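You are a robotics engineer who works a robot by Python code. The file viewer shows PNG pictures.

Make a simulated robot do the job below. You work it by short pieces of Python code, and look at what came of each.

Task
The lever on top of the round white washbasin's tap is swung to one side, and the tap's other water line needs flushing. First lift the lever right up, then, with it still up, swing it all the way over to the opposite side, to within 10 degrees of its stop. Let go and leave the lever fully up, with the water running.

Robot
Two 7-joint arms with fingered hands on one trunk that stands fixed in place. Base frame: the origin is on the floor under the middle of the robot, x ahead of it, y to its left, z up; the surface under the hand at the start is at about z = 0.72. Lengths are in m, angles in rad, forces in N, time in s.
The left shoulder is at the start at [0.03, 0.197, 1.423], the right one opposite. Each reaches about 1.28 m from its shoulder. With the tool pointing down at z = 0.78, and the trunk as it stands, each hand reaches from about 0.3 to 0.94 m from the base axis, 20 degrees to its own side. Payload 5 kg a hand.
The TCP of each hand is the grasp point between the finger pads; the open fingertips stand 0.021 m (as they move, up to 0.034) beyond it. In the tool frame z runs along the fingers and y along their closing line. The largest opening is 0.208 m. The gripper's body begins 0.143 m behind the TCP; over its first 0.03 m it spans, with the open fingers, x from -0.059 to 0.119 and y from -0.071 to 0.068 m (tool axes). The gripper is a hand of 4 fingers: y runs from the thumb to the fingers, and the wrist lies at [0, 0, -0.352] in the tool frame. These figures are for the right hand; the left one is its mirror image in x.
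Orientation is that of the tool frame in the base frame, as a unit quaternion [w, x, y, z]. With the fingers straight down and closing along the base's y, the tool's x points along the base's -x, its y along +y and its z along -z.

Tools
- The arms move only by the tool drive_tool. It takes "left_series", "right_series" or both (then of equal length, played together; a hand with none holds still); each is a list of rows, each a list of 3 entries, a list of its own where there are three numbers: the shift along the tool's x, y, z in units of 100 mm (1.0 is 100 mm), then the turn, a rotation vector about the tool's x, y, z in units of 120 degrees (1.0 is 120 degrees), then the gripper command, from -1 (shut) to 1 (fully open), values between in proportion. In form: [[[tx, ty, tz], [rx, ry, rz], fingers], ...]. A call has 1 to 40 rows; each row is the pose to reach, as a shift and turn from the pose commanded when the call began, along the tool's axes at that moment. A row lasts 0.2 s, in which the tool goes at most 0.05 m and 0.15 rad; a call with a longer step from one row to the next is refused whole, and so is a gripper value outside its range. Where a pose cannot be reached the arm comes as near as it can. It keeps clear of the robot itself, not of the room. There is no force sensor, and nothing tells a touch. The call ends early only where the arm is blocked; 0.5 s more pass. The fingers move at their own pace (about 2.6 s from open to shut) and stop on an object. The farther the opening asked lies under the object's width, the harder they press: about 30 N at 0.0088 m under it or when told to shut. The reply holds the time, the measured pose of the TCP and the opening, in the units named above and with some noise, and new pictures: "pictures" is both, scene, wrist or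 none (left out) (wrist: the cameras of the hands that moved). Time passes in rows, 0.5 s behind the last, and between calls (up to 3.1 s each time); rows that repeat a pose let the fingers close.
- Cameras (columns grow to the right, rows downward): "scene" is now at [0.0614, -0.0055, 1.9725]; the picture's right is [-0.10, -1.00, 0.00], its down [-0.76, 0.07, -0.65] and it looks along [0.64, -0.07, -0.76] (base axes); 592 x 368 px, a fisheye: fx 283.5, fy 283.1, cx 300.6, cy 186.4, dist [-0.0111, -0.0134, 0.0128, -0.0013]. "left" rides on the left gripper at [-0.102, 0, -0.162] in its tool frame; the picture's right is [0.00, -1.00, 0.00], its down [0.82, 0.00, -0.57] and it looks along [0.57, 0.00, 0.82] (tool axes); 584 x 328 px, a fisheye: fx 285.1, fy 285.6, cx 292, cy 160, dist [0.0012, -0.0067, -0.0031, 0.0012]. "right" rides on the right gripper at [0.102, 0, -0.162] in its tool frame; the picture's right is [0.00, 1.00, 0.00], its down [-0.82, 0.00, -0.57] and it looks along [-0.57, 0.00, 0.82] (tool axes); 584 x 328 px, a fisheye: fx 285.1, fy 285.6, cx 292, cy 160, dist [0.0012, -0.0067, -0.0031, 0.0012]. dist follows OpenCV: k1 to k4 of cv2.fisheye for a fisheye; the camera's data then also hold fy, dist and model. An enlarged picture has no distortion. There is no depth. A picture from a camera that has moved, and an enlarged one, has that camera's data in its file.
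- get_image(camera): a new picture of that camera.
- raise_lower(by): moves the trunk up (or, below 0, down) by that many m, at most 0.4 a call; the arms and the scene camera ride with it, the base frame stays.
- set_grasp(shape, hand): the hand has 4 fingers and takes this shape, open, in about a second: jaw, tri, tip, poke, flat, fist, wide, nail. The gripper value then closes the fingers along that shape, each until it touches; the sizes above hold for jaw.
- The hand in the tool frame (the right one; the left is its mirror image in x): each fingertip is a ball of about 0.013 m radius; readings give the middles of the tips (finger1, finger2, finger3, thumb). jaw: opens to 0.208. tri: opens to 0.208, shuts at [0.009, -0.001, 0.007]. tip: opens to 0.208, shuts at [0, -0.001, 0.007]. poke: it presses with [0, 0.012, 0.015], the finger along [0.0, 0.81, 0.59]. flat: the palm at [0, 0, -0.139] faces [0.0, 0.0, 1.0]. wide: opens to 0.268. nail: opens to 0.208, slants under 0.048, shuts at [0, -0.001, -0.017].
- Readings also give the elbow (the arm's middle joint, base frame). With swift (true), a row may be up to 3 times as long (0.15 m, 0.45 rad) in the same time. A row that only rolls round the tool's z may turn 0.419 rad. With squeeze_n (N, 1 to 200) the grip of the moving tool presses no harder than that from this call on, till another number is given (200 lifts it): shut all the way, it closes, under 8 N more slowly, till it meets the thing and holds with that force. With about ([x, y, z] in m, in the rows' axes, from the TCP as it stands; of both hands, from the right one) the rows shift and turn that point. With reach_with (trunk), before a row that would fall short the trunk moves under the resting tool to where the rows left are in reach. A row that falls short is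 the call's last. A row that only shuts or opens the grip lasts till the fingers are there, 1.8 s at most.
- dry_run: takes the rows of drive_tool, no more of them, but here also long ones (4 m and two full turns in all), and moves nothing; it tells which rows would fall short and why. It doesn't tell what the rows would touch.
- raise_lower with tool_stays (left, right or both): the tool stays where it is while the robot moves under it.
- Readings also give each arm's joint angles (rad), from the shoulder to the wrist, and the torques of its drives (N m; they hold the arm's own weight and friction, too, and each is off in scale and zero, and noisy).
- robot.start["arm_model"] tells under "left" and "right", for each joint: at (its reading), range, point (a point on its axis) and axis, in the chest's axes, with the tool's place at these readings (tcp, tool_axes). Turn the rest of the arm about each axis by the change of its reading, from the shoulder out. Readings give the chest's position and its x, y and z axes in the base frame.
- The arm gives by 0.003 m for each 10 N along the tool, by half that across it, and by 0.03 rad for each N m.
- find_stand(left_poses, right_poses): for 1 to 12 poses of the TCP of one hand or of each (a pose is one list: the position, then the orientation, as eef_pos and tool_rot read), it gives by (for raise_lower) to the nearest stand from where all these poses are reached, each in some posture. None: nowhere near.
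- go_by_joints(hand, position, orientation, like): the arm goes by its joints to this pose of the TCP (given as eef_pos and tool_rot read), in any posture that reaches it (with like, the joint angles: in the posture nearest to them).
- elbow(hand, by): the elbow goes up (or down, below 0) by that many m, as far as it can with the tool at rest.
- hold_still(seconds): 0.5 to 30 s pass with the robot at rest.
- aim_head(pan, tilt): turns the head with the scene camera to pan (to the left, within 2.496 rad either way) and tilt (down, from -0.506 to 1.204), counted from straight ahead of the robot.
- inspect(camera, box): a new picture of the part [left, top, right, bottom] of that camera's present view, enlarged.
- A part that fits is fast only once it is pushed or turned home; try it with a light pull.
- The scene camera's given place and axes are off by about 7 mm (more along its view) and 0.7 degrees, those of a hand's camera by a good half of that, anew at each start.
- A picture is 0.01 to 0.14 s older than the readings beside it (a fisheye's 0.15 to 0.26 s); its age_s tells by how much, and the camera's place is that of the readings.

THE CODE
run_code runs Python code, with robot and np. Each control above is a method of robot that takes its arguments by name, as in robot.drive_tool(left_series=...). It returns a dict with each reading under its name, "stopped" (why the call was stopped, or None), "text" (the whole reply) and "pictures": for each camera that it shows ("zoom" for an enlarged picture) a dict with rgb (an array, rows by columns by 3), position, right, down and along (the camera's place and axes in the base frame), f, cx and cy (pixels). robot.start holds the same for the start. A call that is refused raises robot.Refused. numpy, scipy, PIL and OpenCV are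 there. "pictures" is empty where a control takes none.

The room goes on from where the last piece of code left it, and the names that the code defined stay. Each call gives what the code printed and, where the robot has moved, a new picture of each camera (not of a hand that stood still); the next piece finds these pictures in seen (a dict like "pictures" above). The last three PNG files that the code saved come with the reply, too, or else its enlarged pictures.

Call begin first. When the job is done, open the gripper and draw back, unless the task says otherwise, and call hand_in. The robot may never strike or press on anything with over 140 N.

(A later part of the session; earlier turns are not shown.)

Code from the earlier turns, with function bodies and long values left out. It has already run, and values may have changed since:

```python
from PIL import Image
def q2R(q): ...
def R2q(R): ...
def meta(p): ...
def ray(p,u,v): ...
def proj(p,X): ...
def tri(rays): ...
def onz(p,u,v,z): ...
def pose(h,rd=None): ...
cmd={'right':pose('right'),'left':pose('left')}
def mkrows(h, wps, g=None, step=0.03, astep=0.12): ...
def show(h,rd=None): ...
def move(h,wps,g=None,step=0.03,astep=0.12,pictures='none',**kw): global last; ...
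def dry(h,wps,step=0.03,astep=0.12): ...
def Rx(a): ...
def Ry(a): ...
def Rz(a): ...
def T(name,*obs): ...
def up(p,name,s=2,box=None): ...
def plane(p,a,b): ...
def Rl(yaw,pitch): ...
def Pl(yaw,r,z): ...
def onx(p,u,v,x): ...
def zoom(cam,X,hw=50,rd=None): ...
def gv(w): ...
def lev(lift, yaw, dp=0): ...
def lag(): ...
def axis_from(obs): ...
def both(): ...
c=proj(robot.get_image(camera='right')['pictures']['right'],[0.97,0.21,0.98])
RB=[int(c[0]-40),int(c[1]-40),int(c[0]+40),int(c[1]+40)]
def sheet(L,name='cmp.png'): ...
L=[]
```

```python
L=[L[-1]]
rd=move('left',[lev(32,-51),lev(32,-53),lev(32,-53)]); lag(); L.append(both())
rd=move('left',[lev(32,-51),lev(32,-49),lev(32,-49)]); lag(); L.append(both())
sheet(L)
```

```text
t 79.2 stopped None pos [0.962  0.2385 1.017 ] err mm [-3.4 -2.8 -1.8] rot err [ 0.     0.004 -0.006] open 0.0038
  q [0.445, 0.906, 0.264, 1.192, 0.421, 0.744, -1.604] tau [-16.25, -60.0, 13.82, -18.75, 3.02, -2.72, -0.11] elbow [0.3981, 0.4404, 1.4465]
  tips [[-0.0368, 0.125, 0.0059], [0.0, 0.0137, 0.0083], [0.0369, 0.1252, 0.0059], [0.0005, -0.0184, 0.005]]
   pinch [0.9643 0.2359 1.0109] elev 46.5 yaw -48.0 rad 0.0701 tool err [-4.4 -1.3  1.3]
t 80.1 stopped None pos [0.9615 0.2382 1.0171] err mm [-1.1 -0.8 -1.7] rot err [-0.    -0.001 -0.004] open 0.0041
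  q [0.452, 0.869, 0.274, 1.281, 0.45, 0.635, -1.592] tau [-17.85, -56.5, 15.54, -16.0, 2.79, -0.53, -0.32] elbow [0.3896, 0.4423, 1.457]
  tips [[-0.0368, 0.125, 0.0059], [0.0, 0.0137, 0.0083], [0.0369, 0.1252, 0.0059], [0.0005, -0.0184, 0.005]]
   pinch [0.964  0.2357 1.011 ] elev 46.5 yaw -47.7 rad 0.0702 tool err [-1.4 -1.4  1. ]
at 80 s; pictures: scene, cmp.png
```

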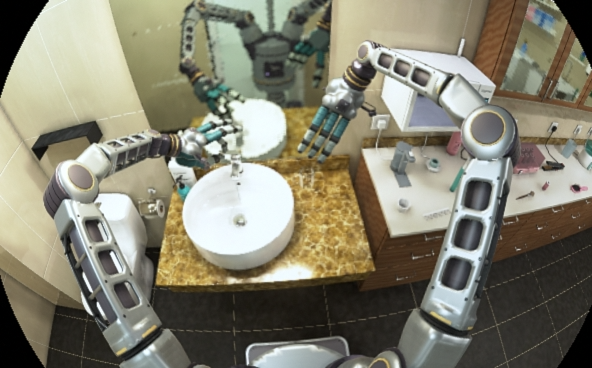

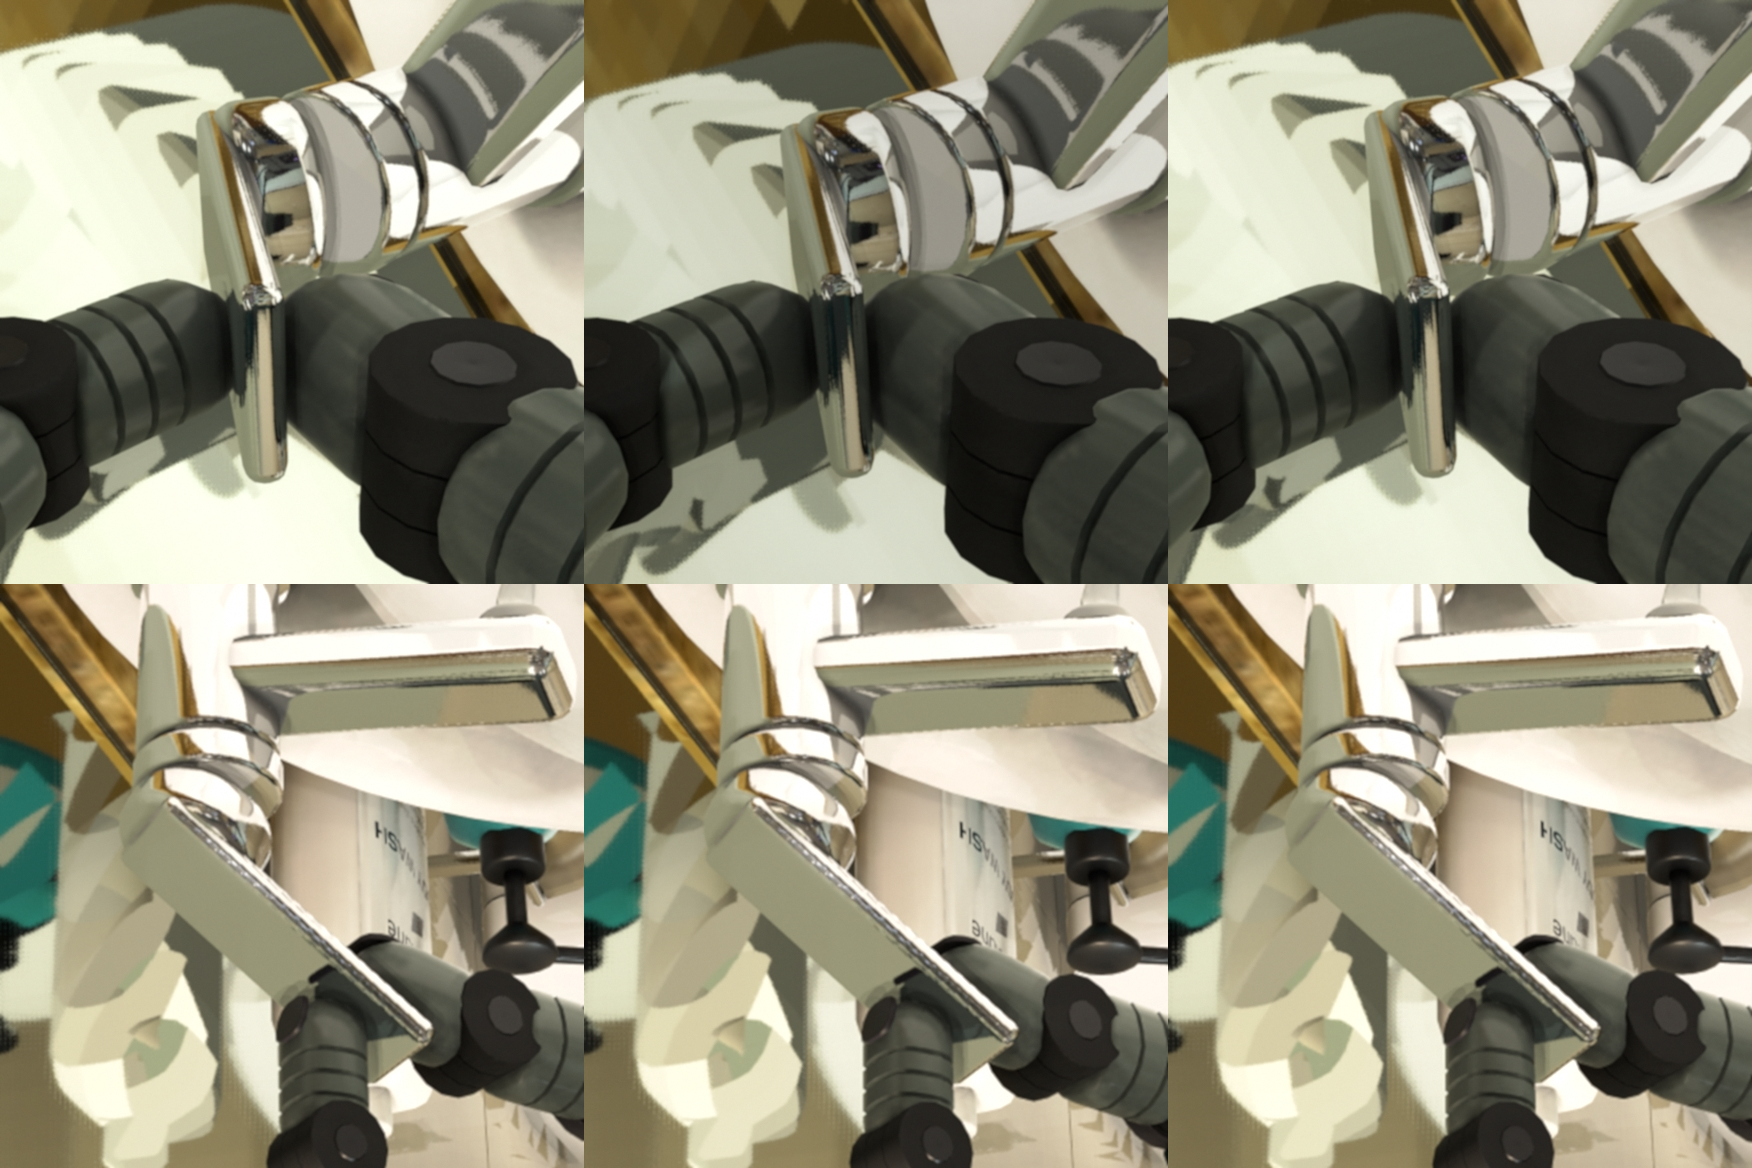

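```python
L=[L[-1]]
rd=move('left',[lev(33.5,-48),lev(34.5,-48),lev(34.5,-48)]); lag(); L.append(both())
rd=move('left',[lev(33,-48),lev(32,-48),lev(32,-48)]); lag()
rd=move('left',[lev(32,-48)]*5,g=gv(0.036)); lag(); L.append(both())
sheet(L)
```

```text
t 84.2 stopped None pos [0.9628 0.238  1.0182] err mm [-0.9  1.5 -2.8] rot err [-0.001  0.005 -0.001] open 0.0051
  q [0.4, 0.857, 0.22, 1.272, 0.421, 0.641, -1.517] tau [-24.39, -61.49, 18.37, -17.99, 3.37, -1.17, 0.35] elbow [0.3918, 0.4273, 1.4691]
  tips [[-0.0368, 0.125, 0.0059], [0.0002, 0.0126, 0.0066], [0.0369, 0.1252, 0.0059], [-0.0008, -0.0194, 0.0061]]
   pinch [0.9641 0.2361 1.0114] elev 46.6 yaw -48.1 rad 0.0707 tool err [ 0.4 -3.2  0.7]
t 85.0 stopped None pos [0.9624 0.2385 1.0177] err mm [ 0.5  0.1 -1.1] rot err [-0.002  0.001 -0.004] open 0.0048
  q [0.449, 0.864, 0.272, 1.293, 0.454, 0.62, -1.58] tau [-21.41, -56.83, 16.55, -17.54, 3.19, -0.79, -0.06] elbow [0.3852, 0.4413, 1.4638]
  tips [[-0.0368, 0.125, 0.0059], [0.0003, 0.0121, 0.0075], [0.0369, 0.1252, 0.0059], [-0.0003, -0.019, 0.0054]]
   pinch [0.9641 0.2365 1.0109] elev 46.2 yaw -48.5 rad 0.0705 tool err [ 0.4 -0.7  0.9]
t 87.8 stopped None pos [0.9621 0.2391 1.0176] err mm [ 0.2  0.7 -1.2] rot err [-0.003  0.002 -0.001] open 0.0359
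  q [0.449, 0.864, 0.272, 1.292, 0.452, 0.621, -1.578] tau [-18.88, -54.87, 13.88, -14.74, 2.29, 0.01, 0.03] elbow [0.3852, 0.4413, 1.4638]
  tips [[-0.0362, 0.1636, -0.0189], [-0.0005, 0.0298, 0.0096], [0.0369, 0.1638, -0.0185], [-0.0001, -0.033, 0.0048]]
   pinch [0.9648 0.2356 1.0117] elev 47.3 yaw -48.3 rad 0.0703 tool err [ 0.6 -1.2  0.5]
at 88 s; pictures: scene, left, cmp.png
```

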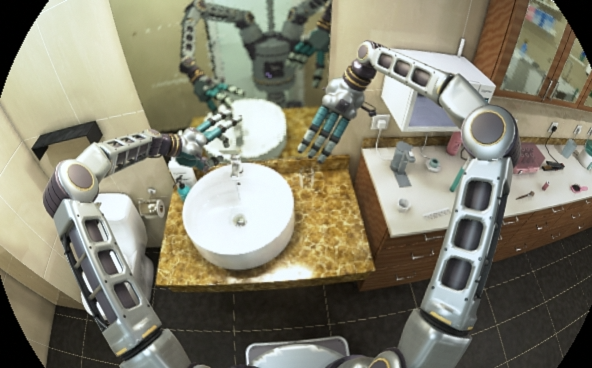

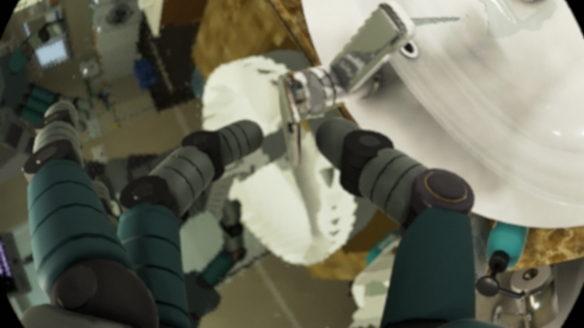

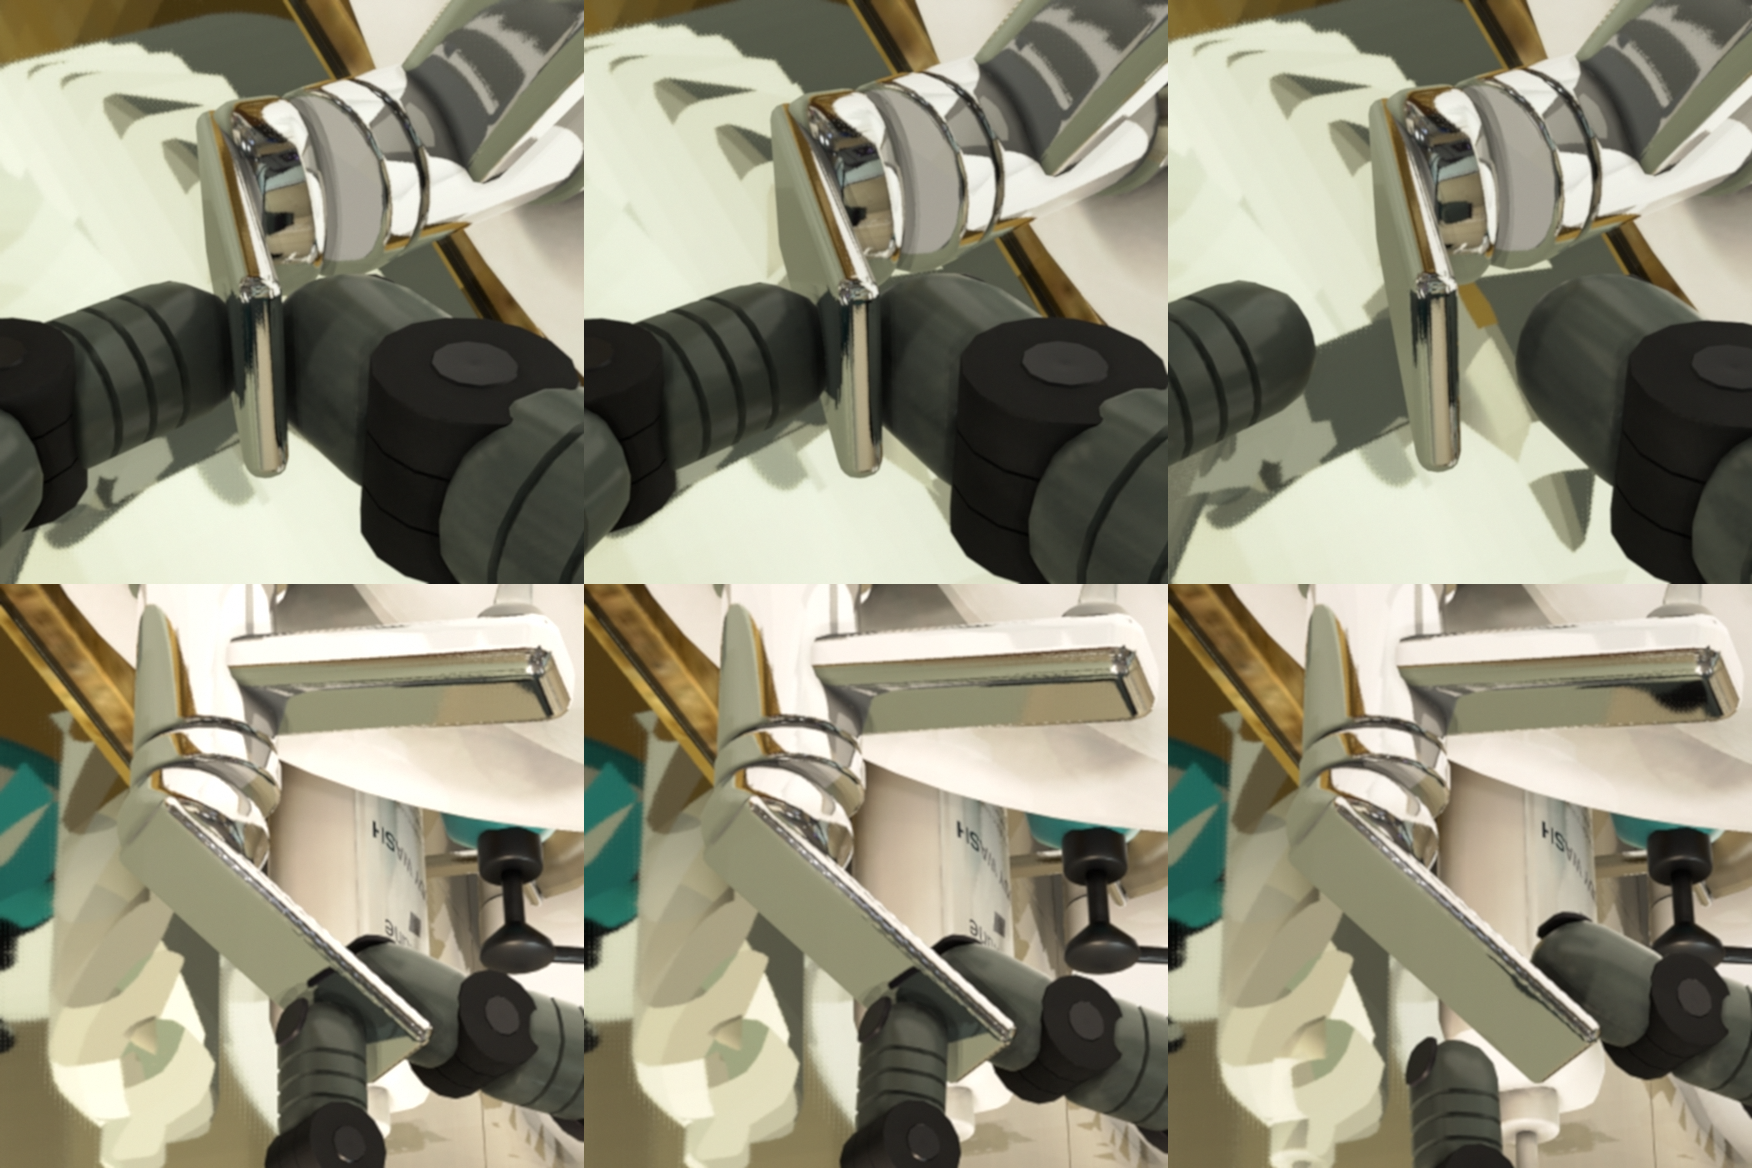

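```python
p,R=cmd['left']; d=-Rl(-46,33)[:,2]
rd=move('left',[(p+0.06*d,R)],step=0.01)
L=[L[-1]]
rd=move('left',[(p+0.12*d,R),([0.76,0.42,1.17],Rl(-35,41))],step=0.025)
rd=move('left',[cmd['left']]*3,g=1)
last=robot.hold_still(seconds=5)
f1=robot.inspect(camera='right',box=RB)['pictures']['zoom']
Image.fromarray(np.hstack([L[0][1]['rgb'],f1['rgb']])).save('cmp.png')
f2=zoom('scene',[0.9,0.2,0.9],48); Image.fromarray(f2['rgb']).save('f2.png')
f3=zoom('right',[0.86,0.2,0.85],110); Image.fromarray(f3['rgb']).save('f3.png')
```

```text
t 92.7 stopped None pos [0.9271 0.2758 1.0511] err mm [ 0.1  1.2 -0.4] rot err [-0.003  0.002 -0.001] open 0.0359
  q [0.515, 0.766, 0.293, 1.377, 0.463, 0.651, -1.604] tau [-18.9, -51.99, 14.8, -13.83, 2.36, -0.01, -0.1] elbow [0.3541, 0.4626, 1.4946]
  tips [[-0.0362, 0.1636, -0.0189], [-0.0005, 0.0298, 0.0096], [0.0369, 0.1638, -0.0185], [-0.0001, -0.033, 0.0048]]
t 95.4 stopped None pos [0.7595 0.4181 1.1718] err mm [-0.5 -1.9  1.8] rot err [-0.003 -0.001 -0.   ] open 0.0361
  q [0.824, 0.307, 0.354, 1.78, 0.656, 0.654, -1.693] tau [-11.23, -40.7, 11.52, -15.59, 2.44, 0.33, -0.3] elbow [0.1658, 0.4655, 1.6287]
  tips [[-0.0362, 0.1636, -0.0189], [0.0003, 0.0313, 0.0093], [0.0369, 0.1638, -0.0185], [-0.0001, -0.033, 0.0048]]
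t 98.0 stopped None pos [0.7598 0.4179 1.1718] err mm [-0.2 -2.1  1.8] rot err [-0.003  0.001 -0.002] open 0.208
  q [0.82, 0.309, 0.353, 1.777, 0.649, 0.66, -1.688] tau [-12.7, -41.4, 11.02, -15.82, 2.22, 0.51, 0.2] elbow [0.1658, 0.4655, 1.6287]
  tips [[-0.0362, 0.1636, -0.0189], [-0.0001, 0.1168, 0.0092], [0.0369, 0.1638, -0.0185], [-0.0007, -0.1196, 0.0058]]
at 104 s; pictures: scene, left, cmp.png, f2.png, f3.png
```

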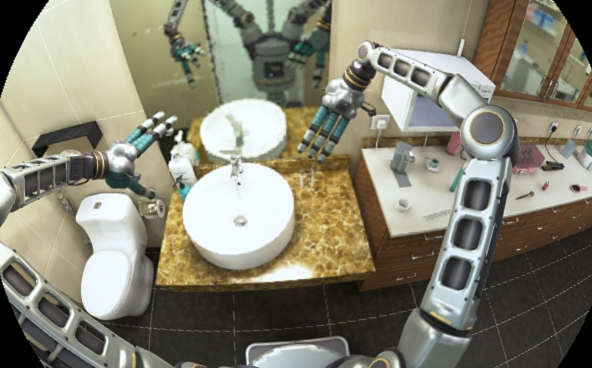

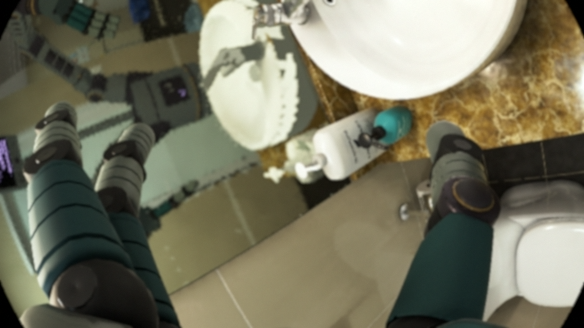

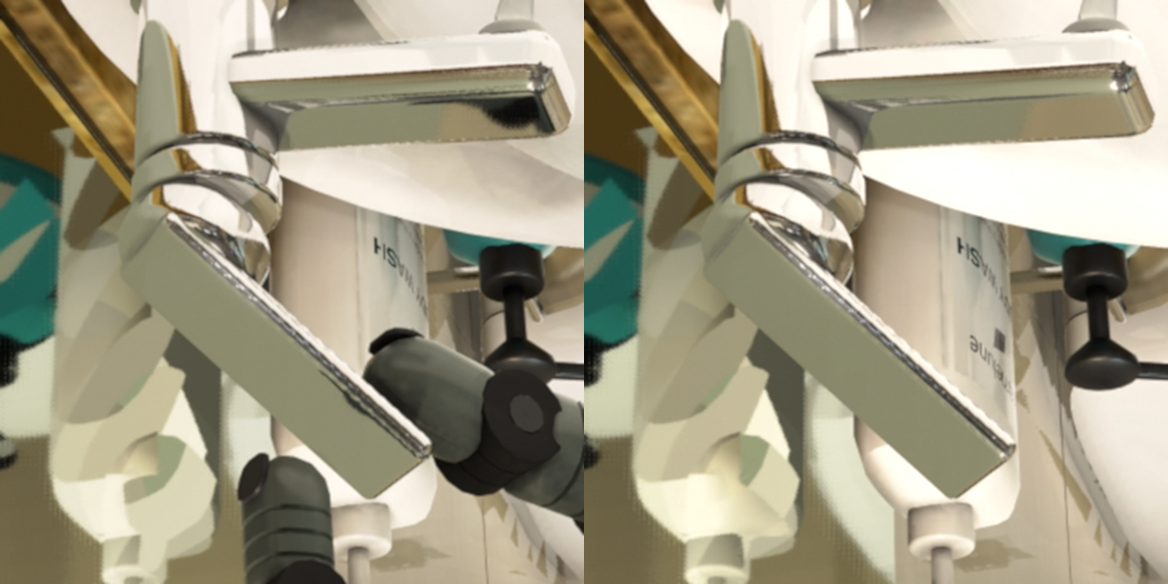

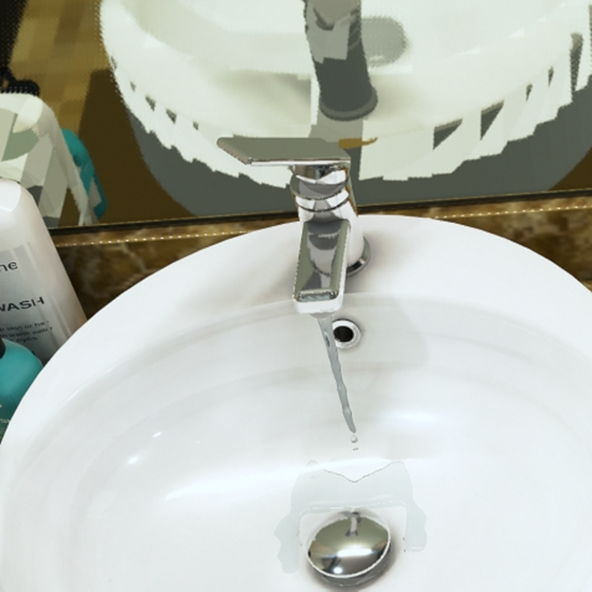

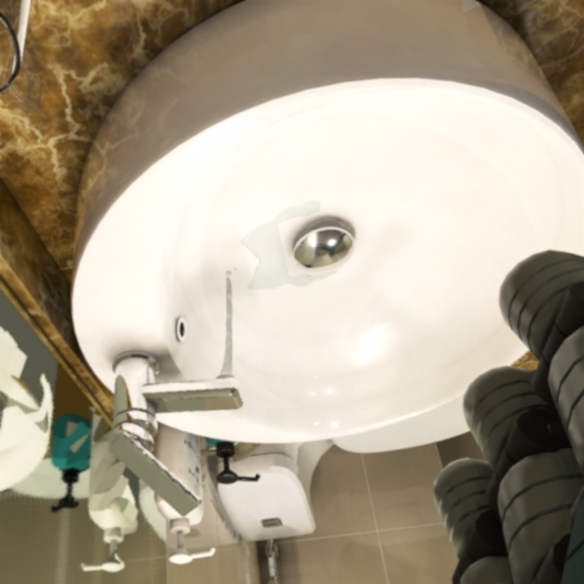

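Request:
hand_in()

```text
Handed in.
```

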